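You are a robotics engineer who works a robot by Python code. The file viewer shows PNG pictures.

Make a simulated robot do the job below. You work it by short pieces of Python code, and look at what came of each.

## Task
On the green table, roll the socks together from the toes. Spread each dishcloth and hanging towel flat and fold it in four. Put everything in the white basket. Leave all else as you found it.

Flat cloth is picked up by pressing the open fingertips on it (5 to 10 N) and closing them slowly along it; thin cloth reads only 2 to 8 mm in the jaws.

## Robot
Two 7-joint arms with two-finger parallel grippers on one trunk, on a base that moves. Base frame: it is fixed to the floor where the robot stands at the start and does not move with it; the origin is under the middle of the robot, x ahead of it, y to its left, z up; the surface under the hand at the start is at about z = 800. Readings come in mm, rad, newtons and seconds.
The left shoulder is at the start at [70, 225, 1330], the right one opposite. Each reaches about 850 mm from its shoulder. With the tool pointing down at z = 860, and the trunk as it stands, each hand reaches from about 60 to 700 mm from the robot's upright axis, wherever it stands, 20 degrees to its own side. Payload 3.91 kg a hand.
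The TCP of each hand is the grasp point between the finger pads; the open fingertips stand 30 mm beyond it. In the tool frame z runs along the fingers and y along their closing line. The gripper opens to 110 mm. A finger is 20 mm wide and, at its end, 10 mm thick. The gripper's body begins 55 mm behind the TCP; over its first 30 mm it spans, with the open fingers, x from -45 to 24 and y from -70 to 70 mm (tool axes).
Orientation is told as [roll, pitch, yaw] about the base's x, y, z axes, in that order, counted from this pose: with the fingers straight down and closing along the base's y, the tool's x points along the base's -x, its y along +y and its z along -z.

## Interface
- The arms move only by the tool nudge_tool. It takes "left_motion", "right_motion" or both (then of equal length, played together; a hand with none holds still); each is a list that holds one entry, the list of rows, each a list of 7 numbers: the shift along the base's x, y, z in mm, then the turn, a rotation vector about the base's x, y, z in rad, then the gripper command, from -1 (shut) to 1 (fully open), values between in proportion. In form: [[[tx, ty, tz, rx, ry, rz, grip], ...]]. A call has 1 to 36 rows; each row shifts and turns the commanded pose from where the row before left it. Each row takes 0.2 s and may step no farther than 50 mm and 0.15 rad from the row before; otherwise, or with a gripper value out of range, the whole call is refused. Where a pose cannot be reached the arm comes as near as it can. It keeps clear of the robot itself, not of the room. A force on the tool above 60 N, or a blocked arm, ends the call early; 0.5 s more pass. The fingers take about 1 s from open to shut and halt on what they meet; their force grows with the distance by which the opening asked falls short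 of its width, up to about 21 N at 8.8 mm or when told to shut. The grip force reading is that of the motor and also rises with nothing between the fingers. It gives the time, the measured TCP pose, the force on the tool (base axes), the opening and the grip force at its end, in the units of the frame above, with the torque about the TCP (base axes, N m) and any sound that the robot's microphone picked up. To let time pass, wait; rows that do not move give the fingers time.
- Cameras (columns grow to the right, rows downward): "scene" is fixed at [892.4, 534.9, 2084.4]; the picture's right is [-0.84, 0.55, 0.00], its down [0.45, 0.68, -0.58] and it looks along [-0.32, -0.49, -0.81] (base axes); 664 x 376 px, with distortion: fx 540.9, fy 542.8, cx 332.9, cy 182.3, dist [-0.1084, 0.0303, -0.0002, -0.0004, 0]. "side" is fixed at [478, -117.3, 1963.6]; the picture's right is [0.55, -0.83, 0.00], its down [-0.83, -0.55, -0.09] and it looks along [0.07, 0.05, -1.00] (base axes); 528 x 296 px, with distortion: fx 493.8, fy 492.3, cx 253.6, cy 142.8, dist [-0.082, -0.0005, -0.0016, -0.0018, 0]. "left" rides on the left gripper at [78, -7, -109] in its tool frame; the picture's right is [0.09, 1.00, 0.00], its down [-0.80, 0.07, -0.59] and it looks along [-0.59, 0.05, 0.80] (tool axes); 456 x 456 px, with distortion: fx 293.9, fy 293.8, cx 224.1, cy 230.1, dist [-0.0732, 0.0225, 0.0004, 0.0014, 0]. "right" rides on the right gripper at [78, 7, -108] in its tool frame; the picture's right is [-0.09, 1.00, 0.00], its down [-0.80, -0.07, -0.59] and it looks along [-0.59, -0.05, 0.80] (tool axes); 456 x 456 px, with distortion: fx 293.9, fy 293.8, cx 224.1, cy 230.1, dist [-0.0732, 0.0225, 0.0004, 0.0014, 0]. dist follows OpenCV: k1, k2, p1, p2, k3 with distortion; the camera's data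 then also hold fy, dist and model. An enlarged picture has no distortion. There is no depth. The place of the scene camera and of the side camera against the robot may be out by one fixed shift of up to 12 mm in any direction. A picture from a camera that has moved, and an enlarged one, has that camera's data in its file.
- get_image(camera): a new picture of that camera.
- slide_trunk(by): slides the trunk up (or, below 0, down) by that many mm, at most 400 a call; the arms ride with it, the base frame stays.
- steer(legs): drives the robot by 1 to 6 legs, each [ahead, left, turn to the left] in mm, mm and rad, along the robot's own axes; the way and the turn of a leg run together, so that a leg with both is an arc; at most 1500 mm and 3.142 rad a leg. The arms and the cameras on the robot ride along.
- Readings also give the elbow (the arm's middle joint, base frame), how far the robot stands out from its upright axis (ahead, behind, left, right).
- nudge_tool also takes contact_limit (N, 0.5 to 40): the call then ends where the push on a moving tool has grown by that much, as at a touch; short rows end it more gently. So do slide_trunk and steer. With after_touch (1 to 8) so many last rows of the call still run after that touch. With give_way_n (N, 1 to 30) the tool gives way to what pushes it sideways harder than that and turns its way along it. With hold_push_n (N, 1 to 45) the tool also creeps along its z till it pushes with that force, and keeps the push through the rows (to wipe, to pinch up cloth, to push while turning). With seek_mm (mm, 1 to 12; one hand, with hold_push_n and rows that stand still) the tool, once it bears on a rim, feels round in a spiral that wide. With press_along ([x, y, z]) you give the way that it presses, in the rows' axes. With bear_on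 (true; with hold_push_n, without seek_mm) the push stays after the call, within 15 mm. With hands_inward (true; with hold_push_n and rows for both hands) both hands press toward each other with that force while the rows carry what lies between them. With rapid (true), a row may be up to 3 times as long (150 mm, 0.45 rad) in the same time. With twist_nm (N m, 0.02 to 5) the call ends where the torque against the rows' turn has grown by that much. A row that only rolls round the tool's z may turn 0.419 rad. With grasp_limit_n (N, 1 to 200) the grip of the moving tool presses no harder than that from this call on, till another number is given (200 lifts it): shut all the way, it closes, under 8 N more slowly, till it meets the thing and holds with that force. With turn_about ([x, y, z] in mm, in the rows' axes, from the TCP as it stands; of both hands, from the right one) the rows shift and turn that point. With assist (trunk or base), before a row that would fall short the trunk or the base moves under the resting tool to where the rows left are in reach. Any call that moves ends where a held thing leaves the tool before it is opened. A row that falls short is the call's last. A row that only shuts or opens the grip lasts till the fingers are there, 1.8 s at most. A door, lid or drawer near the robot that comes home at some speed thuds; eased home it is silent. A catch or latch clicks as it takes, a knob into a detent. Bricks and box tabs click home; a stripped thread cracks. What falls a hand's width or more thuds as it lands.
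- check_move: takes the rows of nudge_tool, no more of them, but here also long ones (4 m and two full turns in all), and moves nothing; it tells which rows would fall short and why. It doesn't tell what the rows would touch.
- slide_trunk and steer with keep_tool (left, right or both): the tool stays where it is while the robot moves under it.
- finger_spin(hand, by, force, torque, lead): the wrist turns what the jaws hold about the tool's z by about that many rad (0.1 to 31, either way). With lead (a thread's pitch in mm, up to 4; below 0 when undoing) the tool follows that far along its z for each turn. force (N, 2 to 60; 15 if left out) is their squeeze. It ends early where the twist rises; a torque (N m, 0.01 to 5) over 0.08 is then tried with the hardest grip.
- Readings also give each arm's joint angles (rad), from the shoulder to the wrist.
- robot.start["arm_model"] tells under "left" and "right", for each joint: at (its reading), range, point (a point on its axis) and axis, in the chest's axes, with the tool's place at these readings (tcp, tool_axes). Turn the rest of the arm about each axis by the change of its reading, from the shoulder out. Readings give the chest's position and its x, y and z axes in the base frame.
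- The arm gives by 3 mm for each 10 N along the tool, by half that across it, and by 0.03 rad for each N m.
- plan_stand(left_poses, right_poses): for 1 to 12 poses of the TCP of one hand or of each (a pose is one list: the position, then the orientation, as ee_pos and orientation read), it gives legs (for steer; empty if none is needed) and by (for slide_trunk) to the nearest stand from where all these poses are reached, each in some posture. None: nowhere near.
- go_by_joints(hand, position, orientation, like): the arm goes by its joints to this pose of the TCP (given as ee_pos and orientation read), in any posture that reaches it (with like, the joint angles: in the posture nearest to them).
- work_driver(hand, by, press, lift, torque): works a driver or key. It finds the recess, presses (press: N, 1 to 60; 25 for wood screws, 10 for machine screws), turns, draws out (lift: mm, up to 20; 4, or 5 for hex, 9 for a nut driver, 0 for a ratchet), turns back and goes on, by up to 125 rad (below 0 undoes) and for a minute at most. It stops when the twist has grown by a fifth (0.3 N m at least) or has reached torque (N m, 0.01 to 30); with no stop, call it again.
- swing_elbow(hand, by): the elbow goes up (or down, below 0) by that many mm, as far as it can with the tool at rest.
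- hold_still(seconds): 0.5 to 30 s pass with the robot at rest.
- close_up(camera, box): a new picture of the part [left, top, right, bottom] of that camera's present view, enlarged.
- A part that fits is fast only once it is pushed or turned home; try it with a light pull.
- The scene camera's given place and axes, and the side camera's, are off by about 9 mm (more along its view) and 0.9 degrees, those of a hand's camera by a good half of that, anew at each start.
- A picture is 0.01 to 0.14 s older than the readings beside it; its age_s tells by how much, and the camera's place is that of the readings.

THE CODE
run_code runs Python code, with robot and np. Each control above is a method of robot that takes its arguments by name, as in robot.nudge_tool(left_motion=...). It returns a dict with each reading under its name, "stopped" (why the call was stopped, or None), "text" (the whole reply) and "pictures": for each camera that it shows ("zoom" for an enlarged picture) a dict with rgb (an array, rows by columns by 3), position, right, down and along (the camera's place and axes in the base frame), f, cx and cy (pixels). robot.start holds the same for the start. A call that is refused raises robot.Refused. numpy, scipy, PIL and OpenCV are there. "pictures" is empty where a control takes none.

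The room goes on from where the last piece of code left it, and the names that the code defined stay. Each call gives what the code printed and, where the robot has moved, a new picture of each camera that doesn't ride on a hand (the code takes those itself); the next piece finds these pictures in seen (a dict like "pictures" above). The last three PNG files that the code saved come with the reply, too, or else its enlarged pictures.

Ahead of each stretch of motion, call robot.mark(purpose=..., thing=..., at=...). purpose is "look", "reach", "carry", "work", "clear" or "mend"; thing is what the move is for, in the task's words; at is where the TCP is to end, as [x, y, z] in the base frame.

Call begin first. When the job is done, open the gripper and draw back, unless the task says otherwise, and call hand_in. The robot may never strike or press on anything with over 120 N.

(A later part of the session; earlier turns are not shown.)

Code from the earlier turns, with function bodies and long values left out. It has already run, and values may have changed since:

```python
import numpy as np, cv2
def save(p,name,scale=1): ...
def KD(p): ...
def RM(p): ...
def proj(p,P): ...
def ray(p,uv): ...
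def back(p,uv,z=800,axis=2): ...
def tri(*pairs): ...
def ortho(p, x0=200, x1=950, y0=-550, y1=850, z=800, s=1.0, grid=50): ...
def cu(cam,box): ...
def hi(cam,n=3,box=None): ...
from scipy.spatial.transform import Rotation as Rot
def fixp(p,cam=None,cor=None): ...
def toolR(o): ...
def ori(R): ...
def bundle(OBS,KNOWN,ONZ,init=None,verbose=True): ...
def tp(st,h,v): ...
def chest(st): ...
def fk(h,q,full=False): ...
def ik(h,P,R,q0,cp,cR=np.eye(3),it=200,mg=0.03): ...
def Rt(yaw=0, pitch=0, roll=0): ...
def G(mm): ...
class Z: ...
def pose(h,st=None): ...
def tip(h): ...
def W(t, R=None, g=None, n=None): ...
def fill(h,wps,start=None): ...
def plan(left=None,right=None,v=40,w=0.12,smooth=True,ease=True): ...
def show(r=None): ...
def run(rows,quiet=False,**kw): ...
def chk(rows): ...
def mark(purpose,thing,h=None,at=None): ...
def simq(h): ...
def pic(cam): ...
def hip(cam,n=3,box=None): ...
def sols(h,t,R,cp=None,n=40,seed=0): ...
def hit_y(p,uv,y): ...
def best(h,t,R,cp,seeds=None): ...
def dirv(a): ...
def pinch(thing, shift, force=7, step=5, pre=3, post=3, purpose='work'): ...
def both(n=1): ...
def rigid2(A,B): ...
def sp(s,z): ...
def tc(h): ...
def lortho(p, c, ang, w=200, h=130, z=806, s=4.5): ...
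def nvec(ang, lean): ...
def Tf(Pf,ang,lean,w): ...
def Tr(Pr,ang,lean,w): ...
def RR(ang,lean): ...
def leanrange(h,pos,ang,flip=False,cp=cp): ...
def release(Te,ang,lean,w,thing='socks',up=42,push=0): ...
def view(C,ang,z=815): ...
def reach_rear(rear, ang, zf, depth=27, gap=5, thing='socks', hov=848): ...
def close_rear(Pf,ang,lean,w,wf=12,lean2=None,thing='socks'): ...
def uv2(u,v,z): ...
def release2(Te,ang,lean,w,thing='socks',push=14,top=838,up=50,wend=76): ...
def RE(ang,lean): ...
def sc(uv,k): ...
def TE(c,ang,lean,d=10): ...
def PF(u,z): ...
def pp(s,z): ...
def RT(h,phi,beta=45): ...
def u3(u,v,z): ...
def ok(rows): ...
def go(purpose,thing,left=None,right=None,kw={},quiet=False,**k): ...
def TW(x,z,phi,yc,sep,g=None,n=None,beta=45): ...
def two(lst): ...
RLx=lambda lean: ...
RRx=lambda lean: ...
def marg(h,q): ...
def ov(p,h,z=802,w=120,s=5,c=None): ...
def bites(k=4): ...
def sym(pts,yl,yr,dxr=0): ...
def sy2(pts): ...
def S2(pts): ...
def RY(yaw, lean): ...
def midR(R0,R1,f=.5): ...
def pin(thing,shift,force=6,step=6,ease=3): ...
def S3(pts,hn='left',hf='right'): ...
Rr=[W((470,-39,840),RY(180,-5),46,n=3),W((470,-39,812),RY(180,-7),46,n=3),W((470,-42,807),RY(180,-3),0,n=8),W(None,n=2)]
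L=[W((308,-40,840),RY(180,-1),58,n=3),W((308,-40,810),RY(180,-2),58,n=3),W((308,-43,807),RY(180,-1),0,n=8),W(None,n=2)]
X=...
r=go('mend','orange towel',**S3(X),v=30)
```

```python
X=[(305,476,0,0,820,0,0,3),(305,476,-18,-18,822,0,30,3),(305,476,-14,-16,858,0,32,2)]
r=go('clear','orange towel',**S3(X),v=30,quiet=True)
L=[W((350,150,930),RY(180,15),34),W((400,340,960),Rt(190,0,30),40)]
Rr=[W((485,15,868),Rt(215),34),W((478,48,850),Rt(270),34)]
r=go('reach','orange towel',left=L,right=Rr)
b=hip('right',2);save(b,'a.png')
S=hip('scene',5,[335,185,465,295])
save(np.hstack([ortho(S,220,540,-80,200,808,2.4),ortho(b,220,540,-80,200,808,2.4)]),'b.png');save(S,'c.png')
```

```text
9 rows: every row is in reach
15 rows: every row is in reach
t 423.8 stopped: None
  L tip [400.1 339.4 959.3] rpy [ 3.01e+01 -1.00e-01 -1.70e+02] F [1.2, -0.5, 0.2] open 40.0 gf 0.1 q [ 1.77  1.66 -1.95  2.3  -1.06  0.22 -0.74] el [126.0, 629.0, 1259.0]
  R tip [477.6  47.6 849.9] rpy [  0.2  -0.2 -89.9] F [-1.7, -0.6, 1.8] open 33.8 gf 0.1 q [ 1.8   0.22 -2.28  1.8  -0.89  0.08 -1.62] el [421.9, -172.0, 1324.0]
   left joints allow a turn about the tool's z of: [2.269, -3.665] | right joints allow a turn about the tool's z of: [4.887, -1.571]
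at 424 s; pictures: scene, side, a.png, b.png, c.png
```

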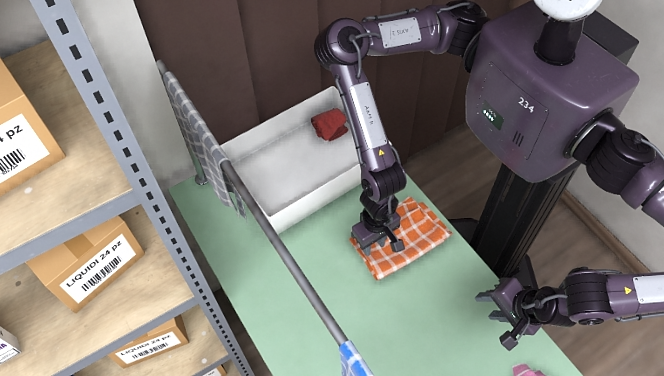

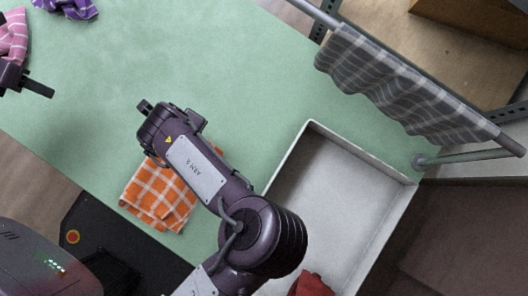

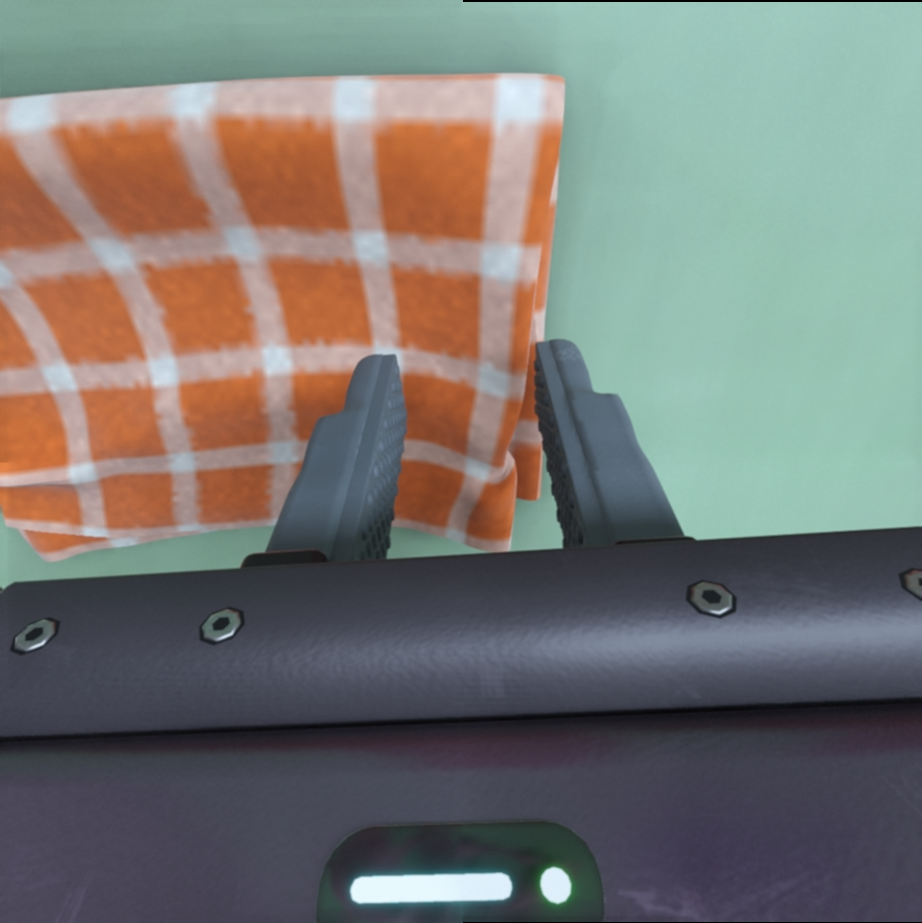

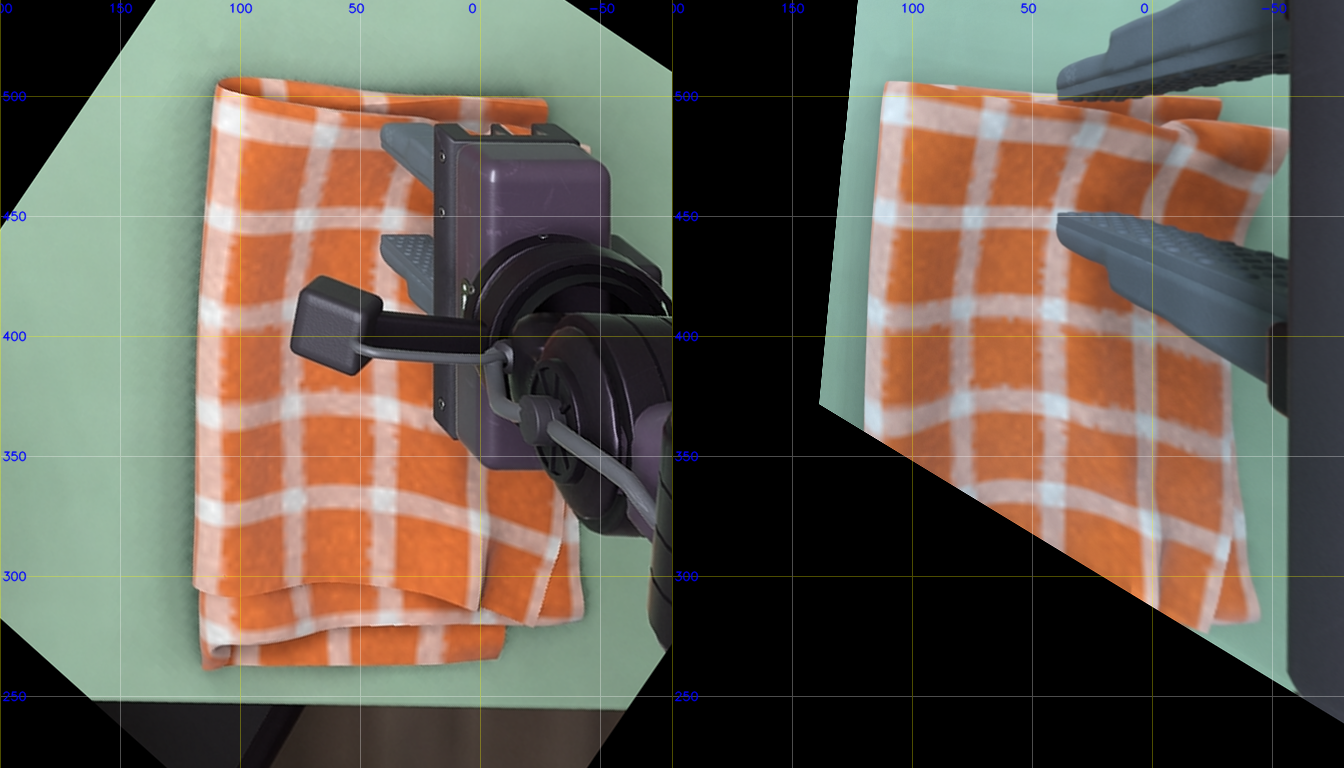

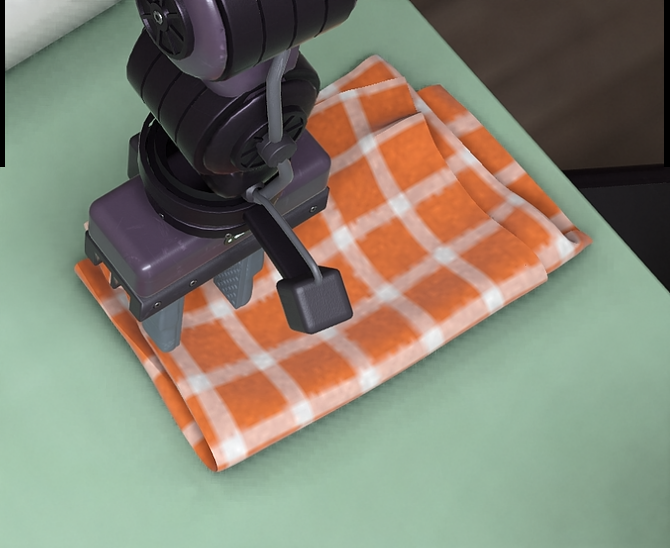

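```python
def RP(yaw,pitch,roll=0): # yaw, then leaned so that the fingers point ahead (+x) by pitch, and to +y by roll
    return Rot.from_euler('x',roll,degrees=True).as_matrix()@Rot.from_euler('y',-pitch,degrees=True).as_matrix()@Rt(yaw,0,0)
for pt in (0,20,35):
    P_=[W((469,42,806),Rt(270),32),W((453,42,806),Rt(270),0),W((450,40,940),RP(265,pt*.5)),W((500,10,1130),RP(215,pt)),W((590,-150,1140),RP(150,pt)),W((635,-240,1110),RP(100,pt)),W((635,-240,1030),RP(90,pt*.6)),W((540,-240,915),RP(90,0)),W((440,-240,825),RP(90,0))]
    print(pt);chk(plan(right=P_))
    for k in (4,6,7,8,9): plan(right=P_[:k]);simq('right')
```

```text
0
42 rows: every row is in reach
right q [ 2.3   0.47 -1.95  1.85 -1.37  0.61 -0.86] err 0.0 elbow [ 341. -237. 1447.] wrist [ 500.   10. 1350.]
right q [ 2.21  0.6  -2.35  1.18 -1.44  0.62  0.24] err 0.0 elbow [ 343. -277. 1410.] wrist [ 635. -240. 1330.]
right q [ 2.07  0.67 -2.31  1.25 -1.3   0.5   0.5 ] err 0.0 elbow [ 351. -294. 1374.] wrist [ 635. -240. 1250.]
right q [ 1.98  0.96 -2.34  1.68 -1.11  0.18  0.68] err 0.0 elbow [ 305. -356. 1329.] wrist [ 540. -240. 1135.]
right q [ 1.85  1.14 -2.46  1.92 -0.93 -0.09  0.69] err 0.0 elbow [ 265. -387. 1291.] wrist [ 440. -240. 1045.]
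20
42 rows: every row is in reach
right q [ 2.36  0.56 -1.9   2.16 -1.29  0.26 -0.61] err 0.0 elbow [ 320. -264. 1451.] wrist [ 425.   10. 1337.]
right q [ 2.21  1.01 -2.06  1.63 -1.32  0.14  0.43] err 0.0 elbow [ 276. -364. 1365.] wrist [ 560. -240. 1317.]
right q [ 2.03  0.92 -2.1   1.51 -1.26  0.17  0.58] err 0.0 elbow [ 309. -348. 1346.] wrist [ 589. -240. 1245.]
right q [ 1.87  1.   -2.18  1.66 -1.2   0.13  0.64] err 0.0 elbow [ 301. -364. 1309.] wrist [ 540. -240. 1135.]
right q [ 1.72  1.19 -2.29  1.91 -1.   -0.13  0.65] err 0.0 elbow [ 255. -393. 1274.] wrist [ 440. -240. 1045.]
35
42 rows: every row is in reach
right q [ 2.39  0.56 -1.9   2.35 -1.29 -0.02 -0.42] err 0.0 elbow [ 315. -262. 1458.] wrist [ 374.   10. 1310.]
right q [ 2.23  1.23 -2.07  1.9  -1.14 -0.12  0.46] err 0.0 elbow [ 228. -396. 1332.] wrist [ 509. -240. 1290.]
right q [ 2.06  1.06 -2.11  1.69 -1.14  0.01  0.62] err 0.0 elbow [ 278. -372. 1336.] wrist [ 556. -240. 1235.]
right q [ 1.88  1.   -2.2   1.67 -1.19  0.13  0.64] err 0.0 elbow [ 301. -363. 1311.] wrist [ 540. -240. 1135.]
right q [ 1.74  1.19 -2.31  1.91 -0.99 -0.12  0.66] err 0.0 elbow [ 256. -392. 1276.] wrist [ 440. -240. 1045.]
at 424 s; pictures: scene, side
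```

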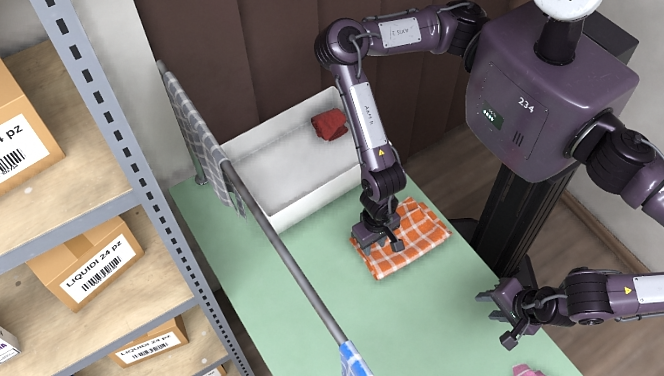

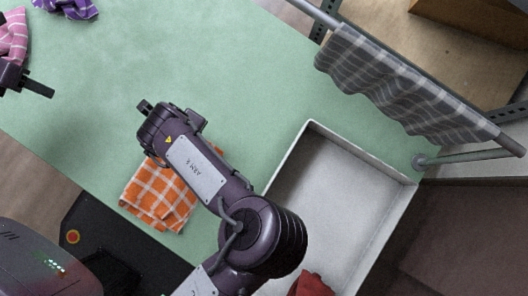

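```python
r=go('reach','orange towel',right=[W((469,42,807),Rt(270),34,n=4)],quiet=True)
r=pin('orange towel',{'right':(-17,0,0)},force=7)
b=hip('right',2);save(b,'a.png');save(hip('scene',5,[335,185,465,295]),'c.png')
```

```text
5 rows: every row is in reach
pinch [('right', array([453.4,  42.7, 803. ]), 5.7, 1.5, [1.7, 0.1, 5.0])] None
t 429.3 stopped: None
  L tip [399.1 339.5 959.6] rpy [ 3.01e+01 -1.00e-01 -1.70e+02] F [3.5, -0.6, -0.6] open 40.0 gf 0.1 q [ 1.76  1.66 -1.95  2.3  -1.05  0.22 -0.74] el [125.0, 629.0, 1261.0]
  R tip [452.7  42.  803.3] rpy [  0.   -0.2 -90.3] F [0.3, -2.3, 5.7] open 3.2 gf 20.8 q [ 1.57  0.3  -2.17  1.76 -0.98 -0.11 -1.7 ] el [422.0, -194.0, 1259.0]
   right joints allow a turn about the tool's z of: [4.887, -1.396]
at 429 s; pictures: scene, side, a.png, c.png
```

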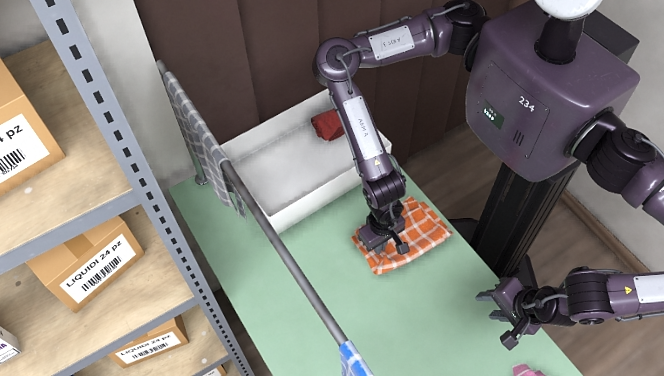

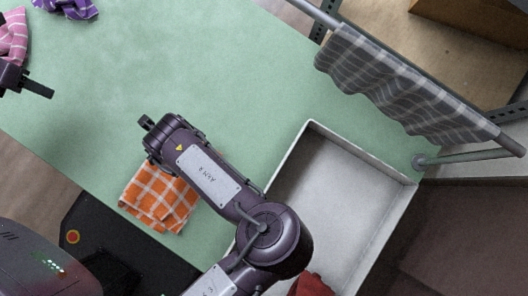

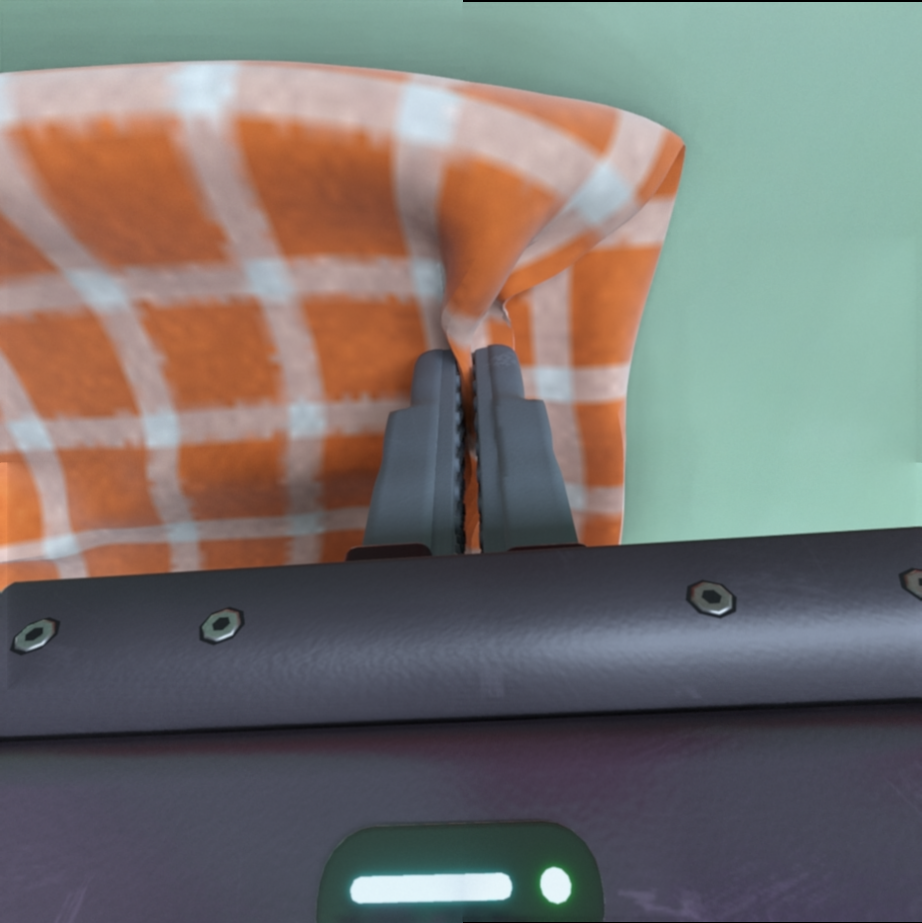

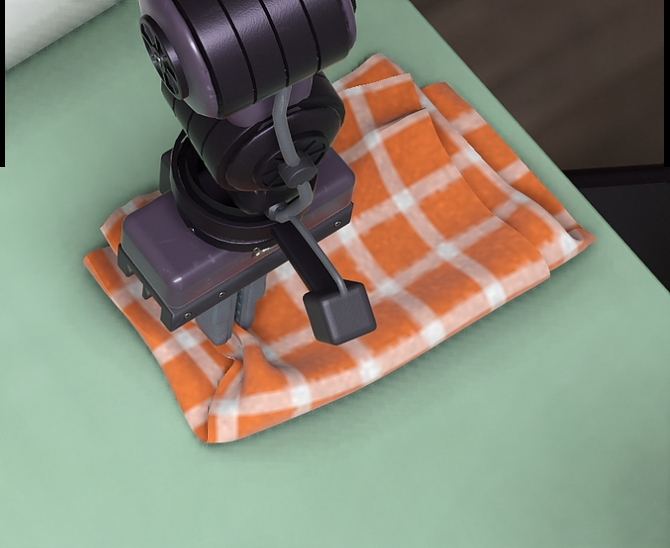

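```python
def RX(yaw,lean): return RP(yaw,lean)   # lean>0: fingers point to +x, the +x finger stands higher
r=go('mend','orange towel',right=[W((455,42,811),Rt(270),4,n=2),W((476,42,818),RX(270,-3),56,n=4),W((476,42,803),RX(270,-3),56,n=3)],quiet=True,smooth=False,ease=False)
r=pin('orange towel',{'right':(-26,0,0)},force=6,step=7)
b=hip('right',2);save(b,'a.png');save(hip('scene',5,[335,185,465,295]),'c.png')
```

```text
9 rows: every row is in reach
pinch [('right', array([451.1,  42. , 803.1]), 6.5, 15.3, [3.1, -1.3, 6.0])] None
at 434 s; pictures: scene, side, a.png, c.png
```

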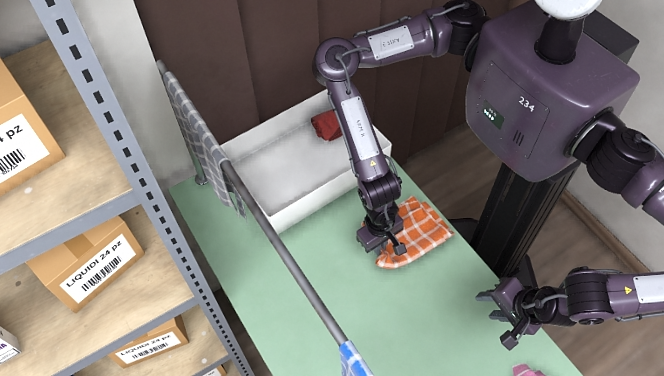

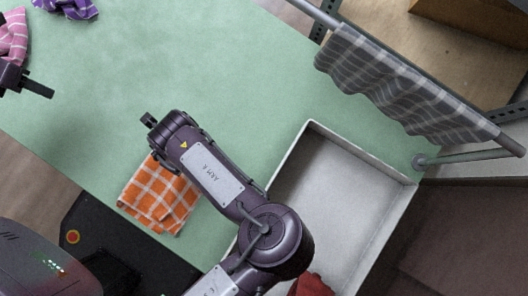

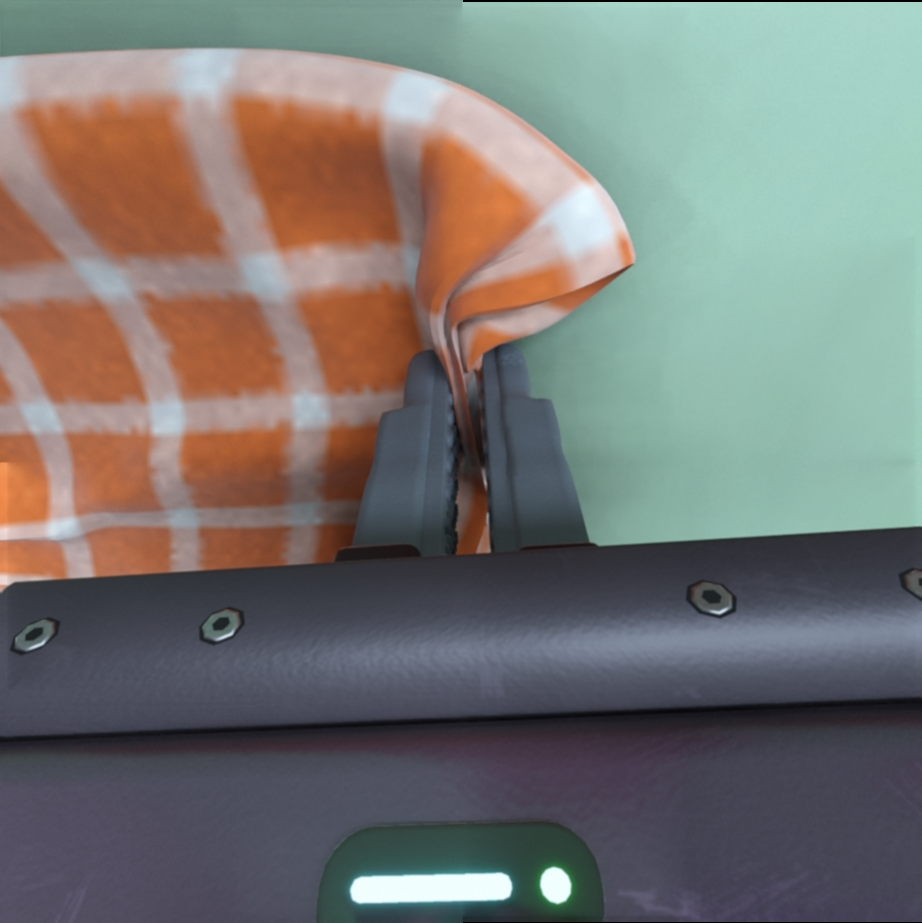

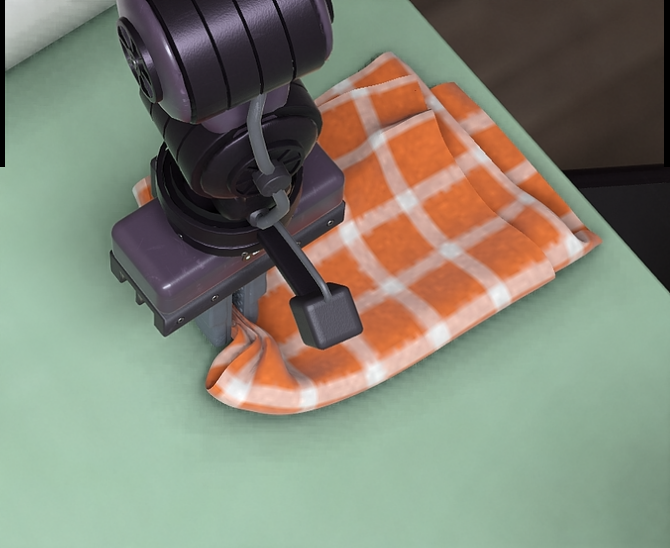

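```python
P_=[W((448,42,850),Rt(270),0,n=3),W((440,40,960),RP(255,0)),W((470,25,1090),RP(215,5))]
r=go('carry','orange towel',right=P_)
b=hip('right',2);save(b,'a.png');save(hip('scene',4,[320,130,470,295]),'c.png')
```

```text
13 rows: every row is in reach
t 437.2 stopped: None
  L tip [399.1 339.6 959.3] rpy [  30.1   -0.2 -170. ] F [1.4, -0.4, 1.3] open 40.0 gf 0.0 q [ 1.76  1.65 -1.95  2.3  -1.05  0.22 -0.74] el [126.0, 629.0, 1261.0]
  R tip [ 469.4   24.5 1088.8] rpy [   3.     3.8 -145. ] F [0.7, -0.8, 0.6] open 5.9 gf 14.0 q [ 2.3   0.48 -1.96  2.08 -1.23  0.45 -0.61] el [341.0, -244.0, 1447.0]
   right joints allow a turn about the tool's z of: [3.665, -2.443]
at 439 s; pictures: scene, side, a.png, c.png
```

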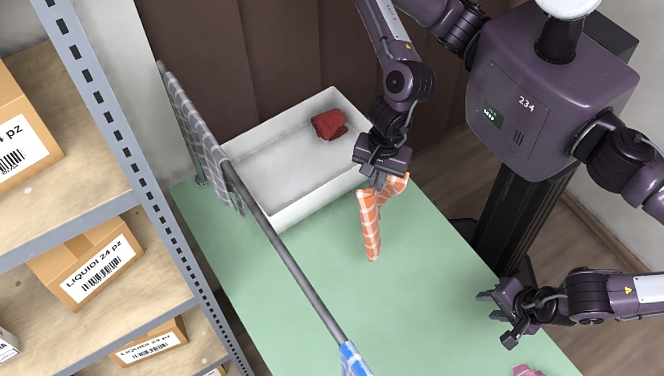

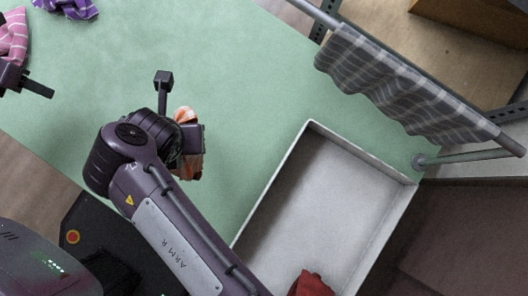

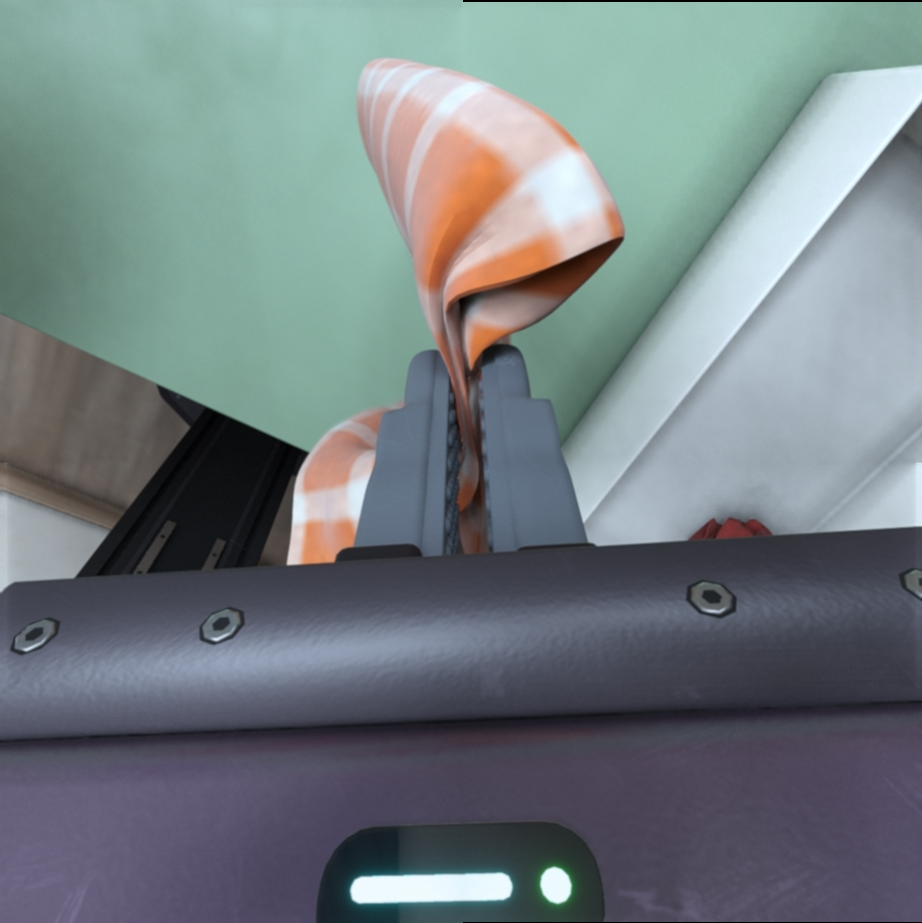

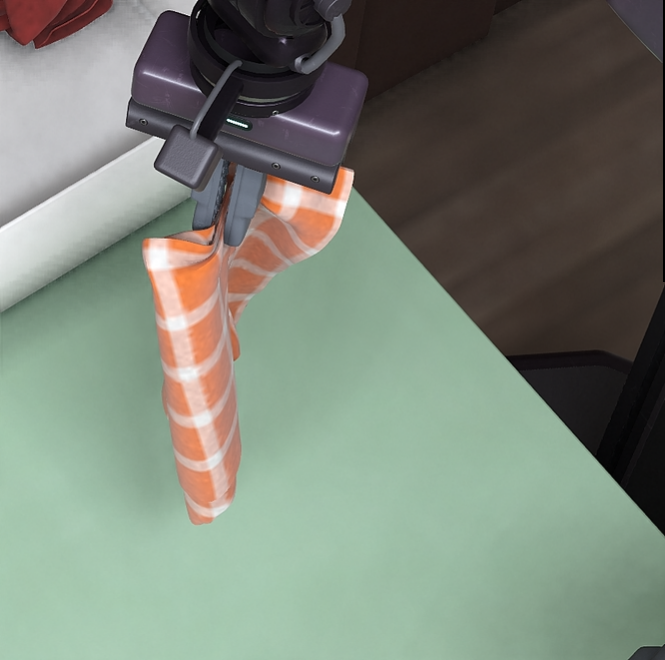

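```python
P_=[W((530,-50,1135),RP(170,8)),W((605,-185,1140),RP(120,8)),W((632,-238,1100),RP(92,5),n=4)]
r=go('carry','orange towel',right=P_)
b=hip('right',2);save(b,'a.png');S=hip('scene',4,[200,60,380,240]);save(S,'c.png');D=hip('side',3,[230,80,430,296]);save(D,'b.png')
```

```text
19 rows: every row is in reach
t 443.3 stopped: None
  L tip [399.4 338.8 959.6] rpy [ 3.0e+01 -1.0e-01 -1.7e+02] F [1.6, -1.2, 2.2] open 40.0 gf 0.0 q [ 1.76  1.66 -1.95  2.3  -1.05  0.22 -0.74] el [125.0, 629.0, 1261.0]
  R tip [ 631.9 -238.3 1099.3] rpy [-5.   0.4 92.1] F [-0.1, 0.4, 0.3] open 5.9 gf 13.8 q [ 2.24  0.74 -2.27  1.38 -1.38  0.46  0.49] el [320.0, -314.0, 1403.0]
   right joints allow a turn about the tool's z of: [2.443, -3.491]
at 445 s; pictures: scene, side, a.png, c.png, b.png
```

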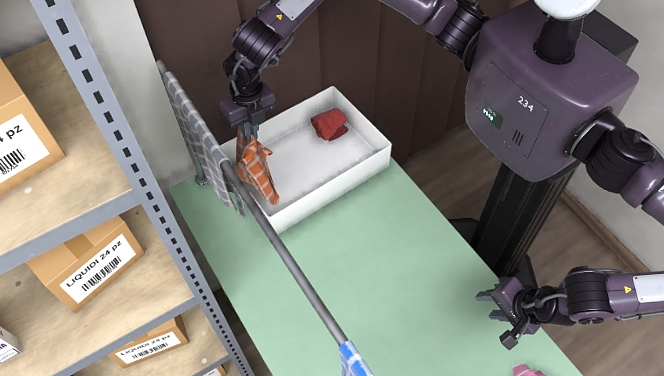

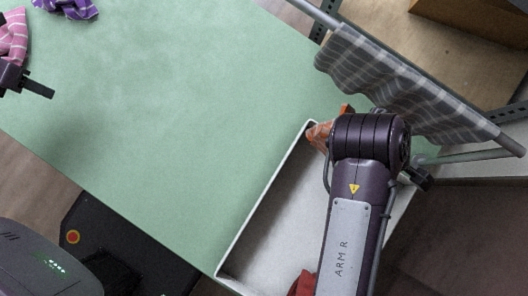

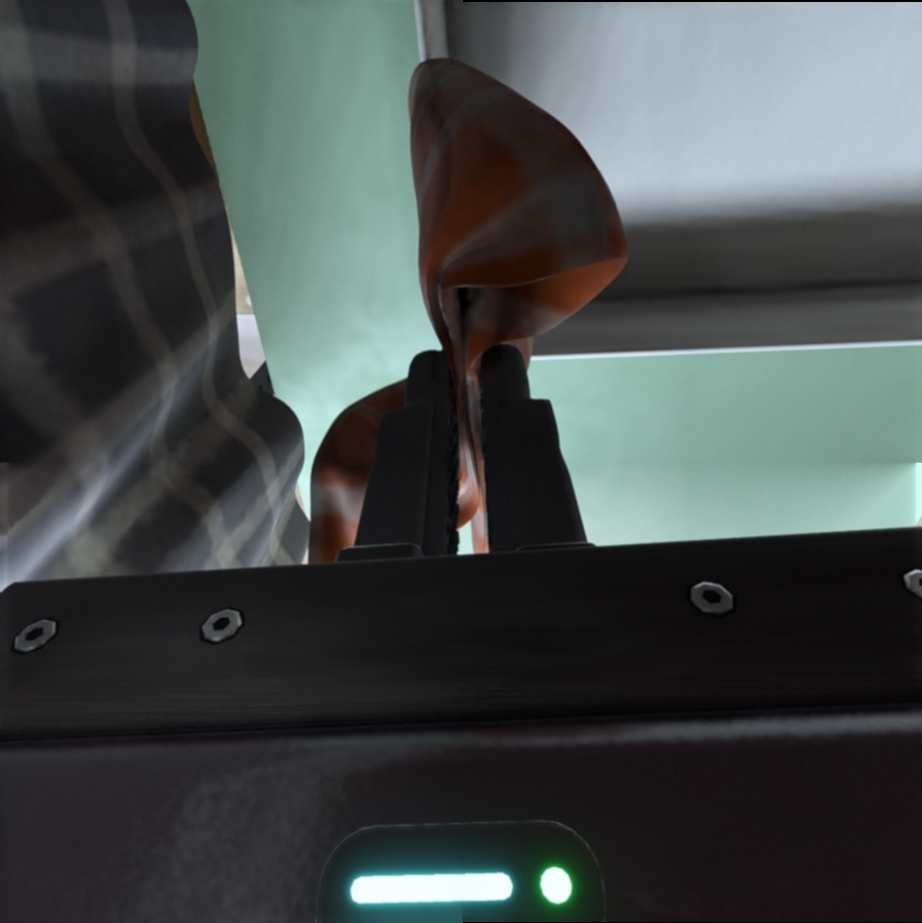

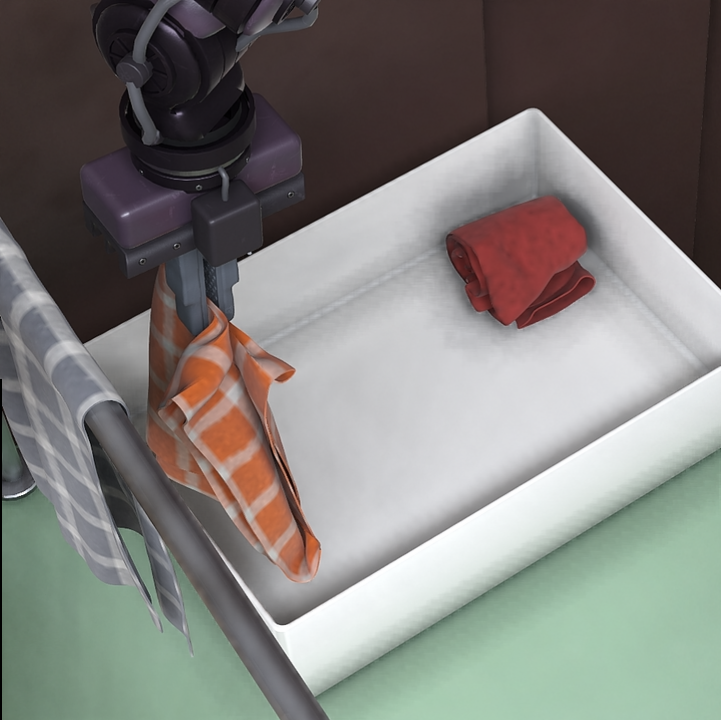

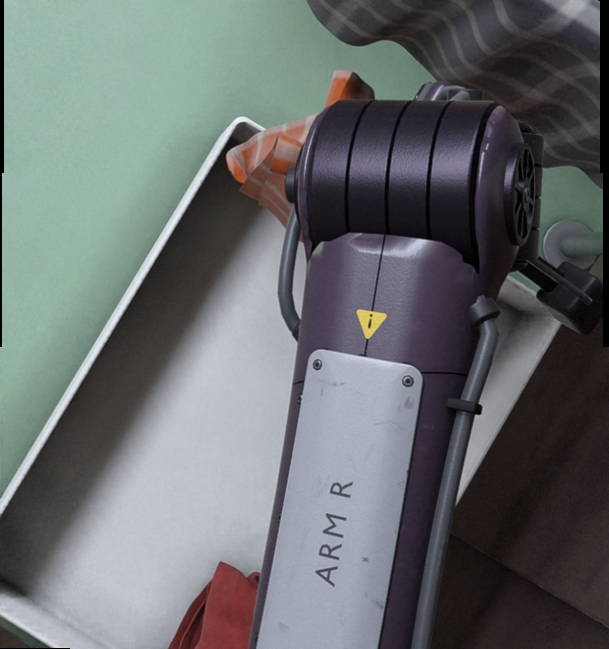

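```python
print('open',tri((S,(305,582)),(D,(240,182))),tri((S,(318,545)),(D,(228,158))))
print('spine',tri((S,(162,472)),(b,(430,60))))
print('upper',tri((S,(165,412)),(D,(335,72))))
print('rim',back(S,np.array((285,625.)),899),back(D,np.array((240,120.)),899),back(S,np.array((533,110.)),899), 'socks',back(S,np.array([(447,238.),(478,312),(520,325),(595,280)]),815).round(0))
```

```text
open (array([ 622.6, -175.1,  889.5]), [2.2, 2.2]) (array([ 620.7, -153.8,  959.2]), [0.4, 0.4])
spine (array([ 661.8, -304.9,  891.5]), [2.2, 2.2])
upper (array([ 680.5, -175.8, 1116.4]), [5.4, 5.4])
rim [ 653.13954021 -150.38222472  899.        ] [ 657.96765807 -148.55883298  899.        ] [ 275.20818648 -433.40685393  899.        ] socks [[ 360. -428.  815.]
 [ 380. -353.  815.]
 [ 361. -325.  815.]
 [ 290. -329.  815.]]
at 445 s; pictures: none, as the robot has not moved
```

```python
P_=[W((612,-260,1085),RP(84,3),n=2),W((615,-262,1035),RP(84,0),n=3),W((590,-262,1002),RP(86,0),n=2),W((525,-260,930),RP(88,0),n=3),W((470,-258,868),RP(90,0),n=3)]
r=go('carry','orange towel',right=P_,v=30)
b=hip('right',2);save(b,'a.png');S=hip('scene',4,[215,80,395,240]);save(S,'c.png')
```

```text
15 rows: every row is in reach
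t 448.8 stopped: None
  L tip [399.3 338.4 959.7] rpy [ 3.0e+01 -1.0e-01 -1.7e+02] F [1.3, 0.1, 0.3] open 40.0 gf 0.0 q [ 1.76  1.66 -1.95  2.3  -1.05  0.22 -0.74] el [126.0, 629.0, 1260.0]
  R tip [ 469.4 -257.3  868.2] rpy [-0.1 -0.1 89.8] F [1.4, -1.0, 2.0] open 5.9 gf 13.6 q [ 1.77  1.23 -2.17  1.87 -1.15 -0.06  0.61] el [247.0, -399.0, 1281.0]
   right joints allow a turn about the tool's z of: [2.443, -3.665]
at 449 s; pictures: scene, side, a.png, c.png
```

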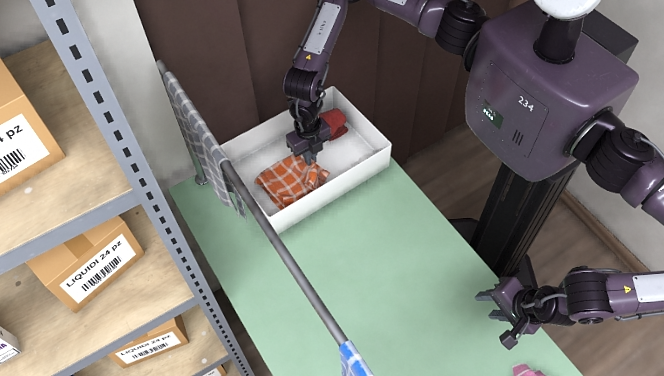

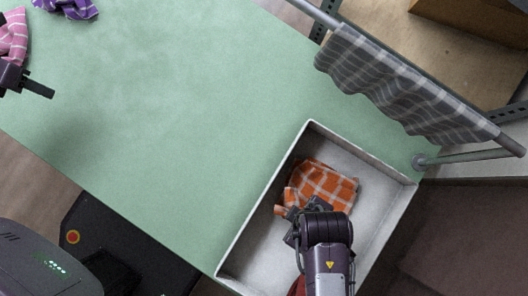

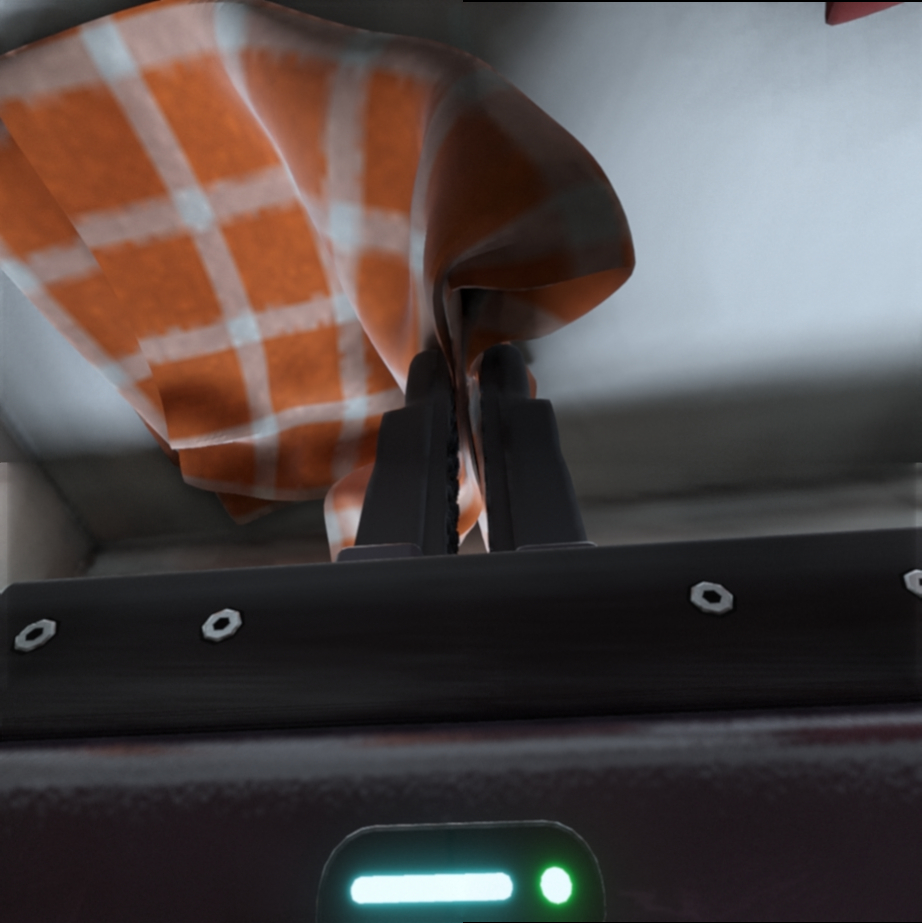

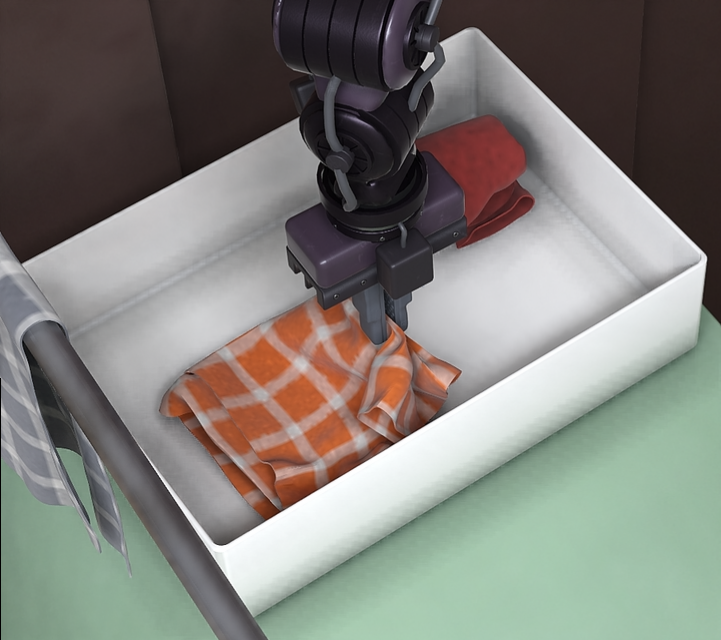

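```python
P_=[W((432,-256,835),RP(90,12),n=3),W((415,-255,822),RP(90,20),n=2),W((408,-255,824),RP(90,20),30,n=3),W((385,-250,860),RP(92,15),36,n=3),W((400,-215,945),RP(100,8),36,n=3)]
r=go('carry','orange towel',right=P_,v=30)
b=hip('right',2);save(b,'a.png');S=hip('scene',4,[215,80,395,240]);save(S,'c.png');D=hip('side',3,[230,100,430,296]);save(ortho(D,250,700,-460,-120,812,2),'b.png')
```

```text
16 rows: every row is in reach
t 453.2 stopped: None
  L tip [399.5 338.5 959.8] rpy [ 3.0e+01 -1.0e-01 -1.7e+02] F [1.2, -0.1, 0.4] open 40.0 gf 0.1 q [ 1.76  1.65 -1.95  2.3  -1.05  0.22 -0.74] el [127.0, 629.0, 1261.0]
  R tip [ 400.4 -214.3  944.9] rpy [ -7.9   1.3 100.1] F [-0.9, -2.6, 0.0] open 35.4 gf 0.1 q [ 1.65  1.53 -1.78  2.36 -1.37 -0.2   0.63] el [161.0, -421.0, 1268.0]
   right joints allow a turn about the tool's z of: [2.269, -3.491]
at 453 s; pictures: scene, side, a.png, c.png, b.png
```

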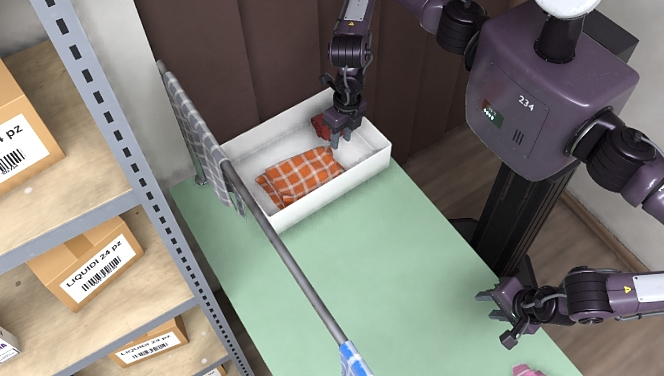

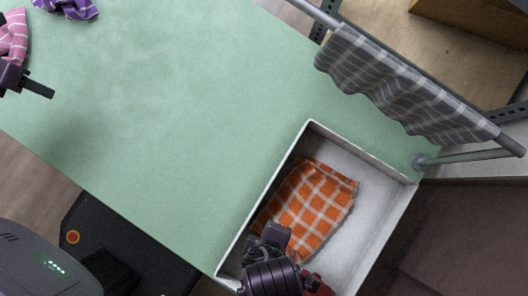

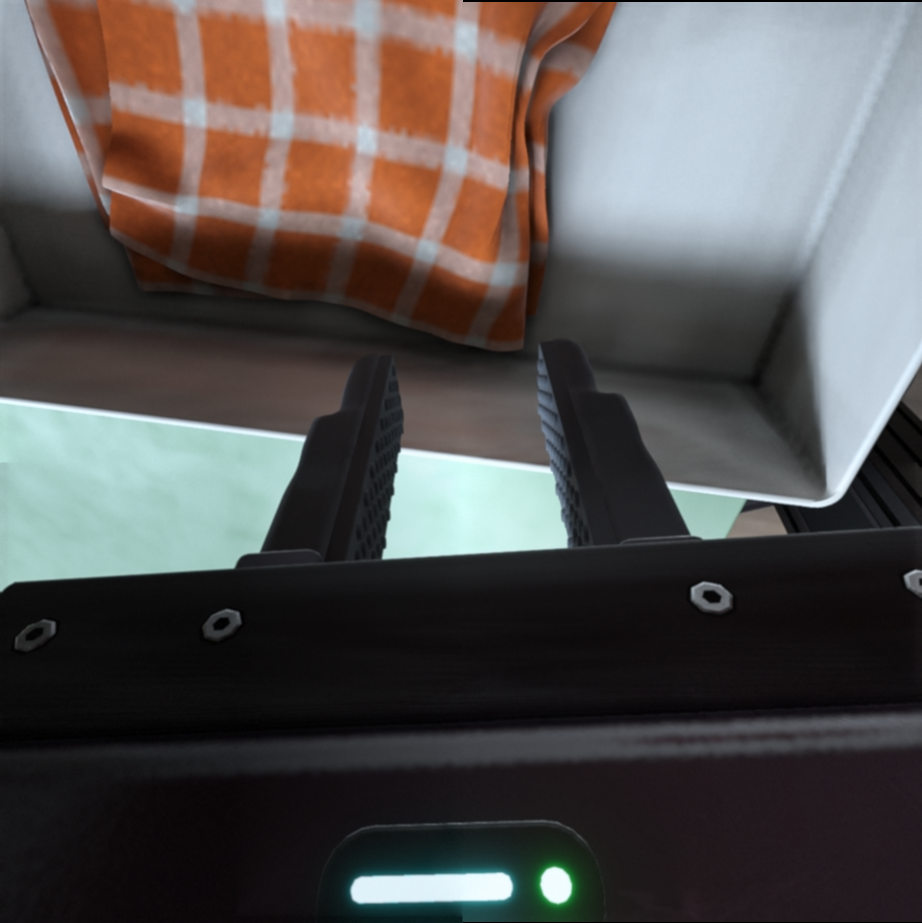

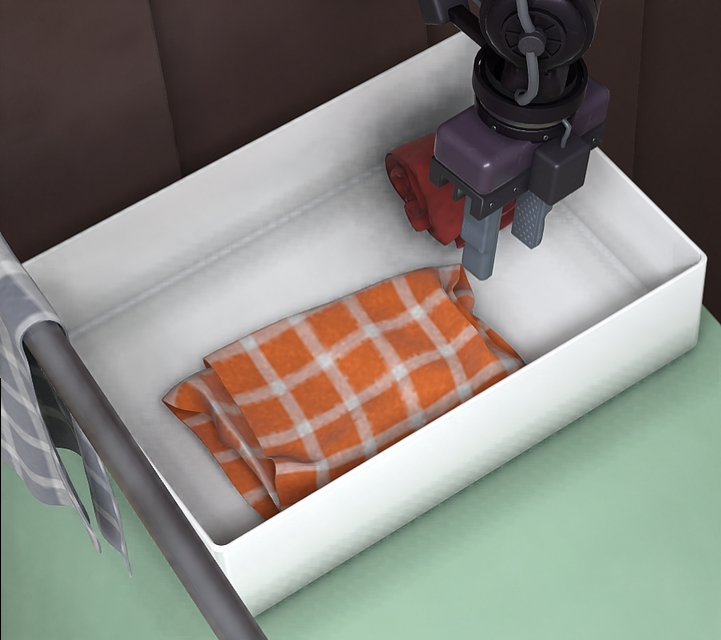

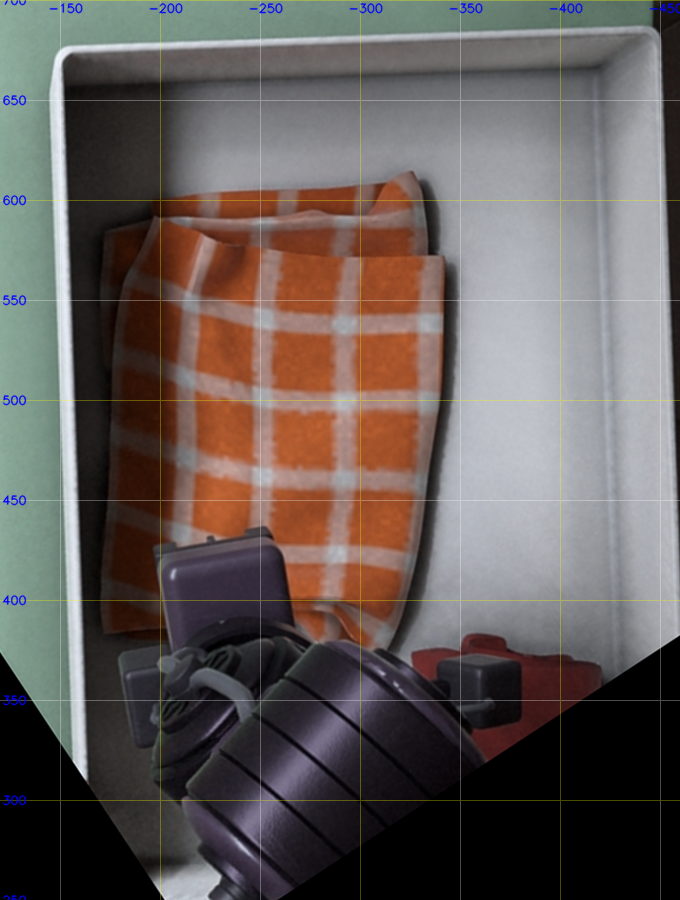

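```python
D=hip('side',3,[300,10,528,190]);save(D,'a.png');S=hip('scene',5,[145,50,275,230]);save(S,'b.png');print(D['rgb'].shape,S['rgb'].shape)
```

```text
(542, 686, 3) (896, 668, 3)
at 453 s; pictures: a.png, b.png
```

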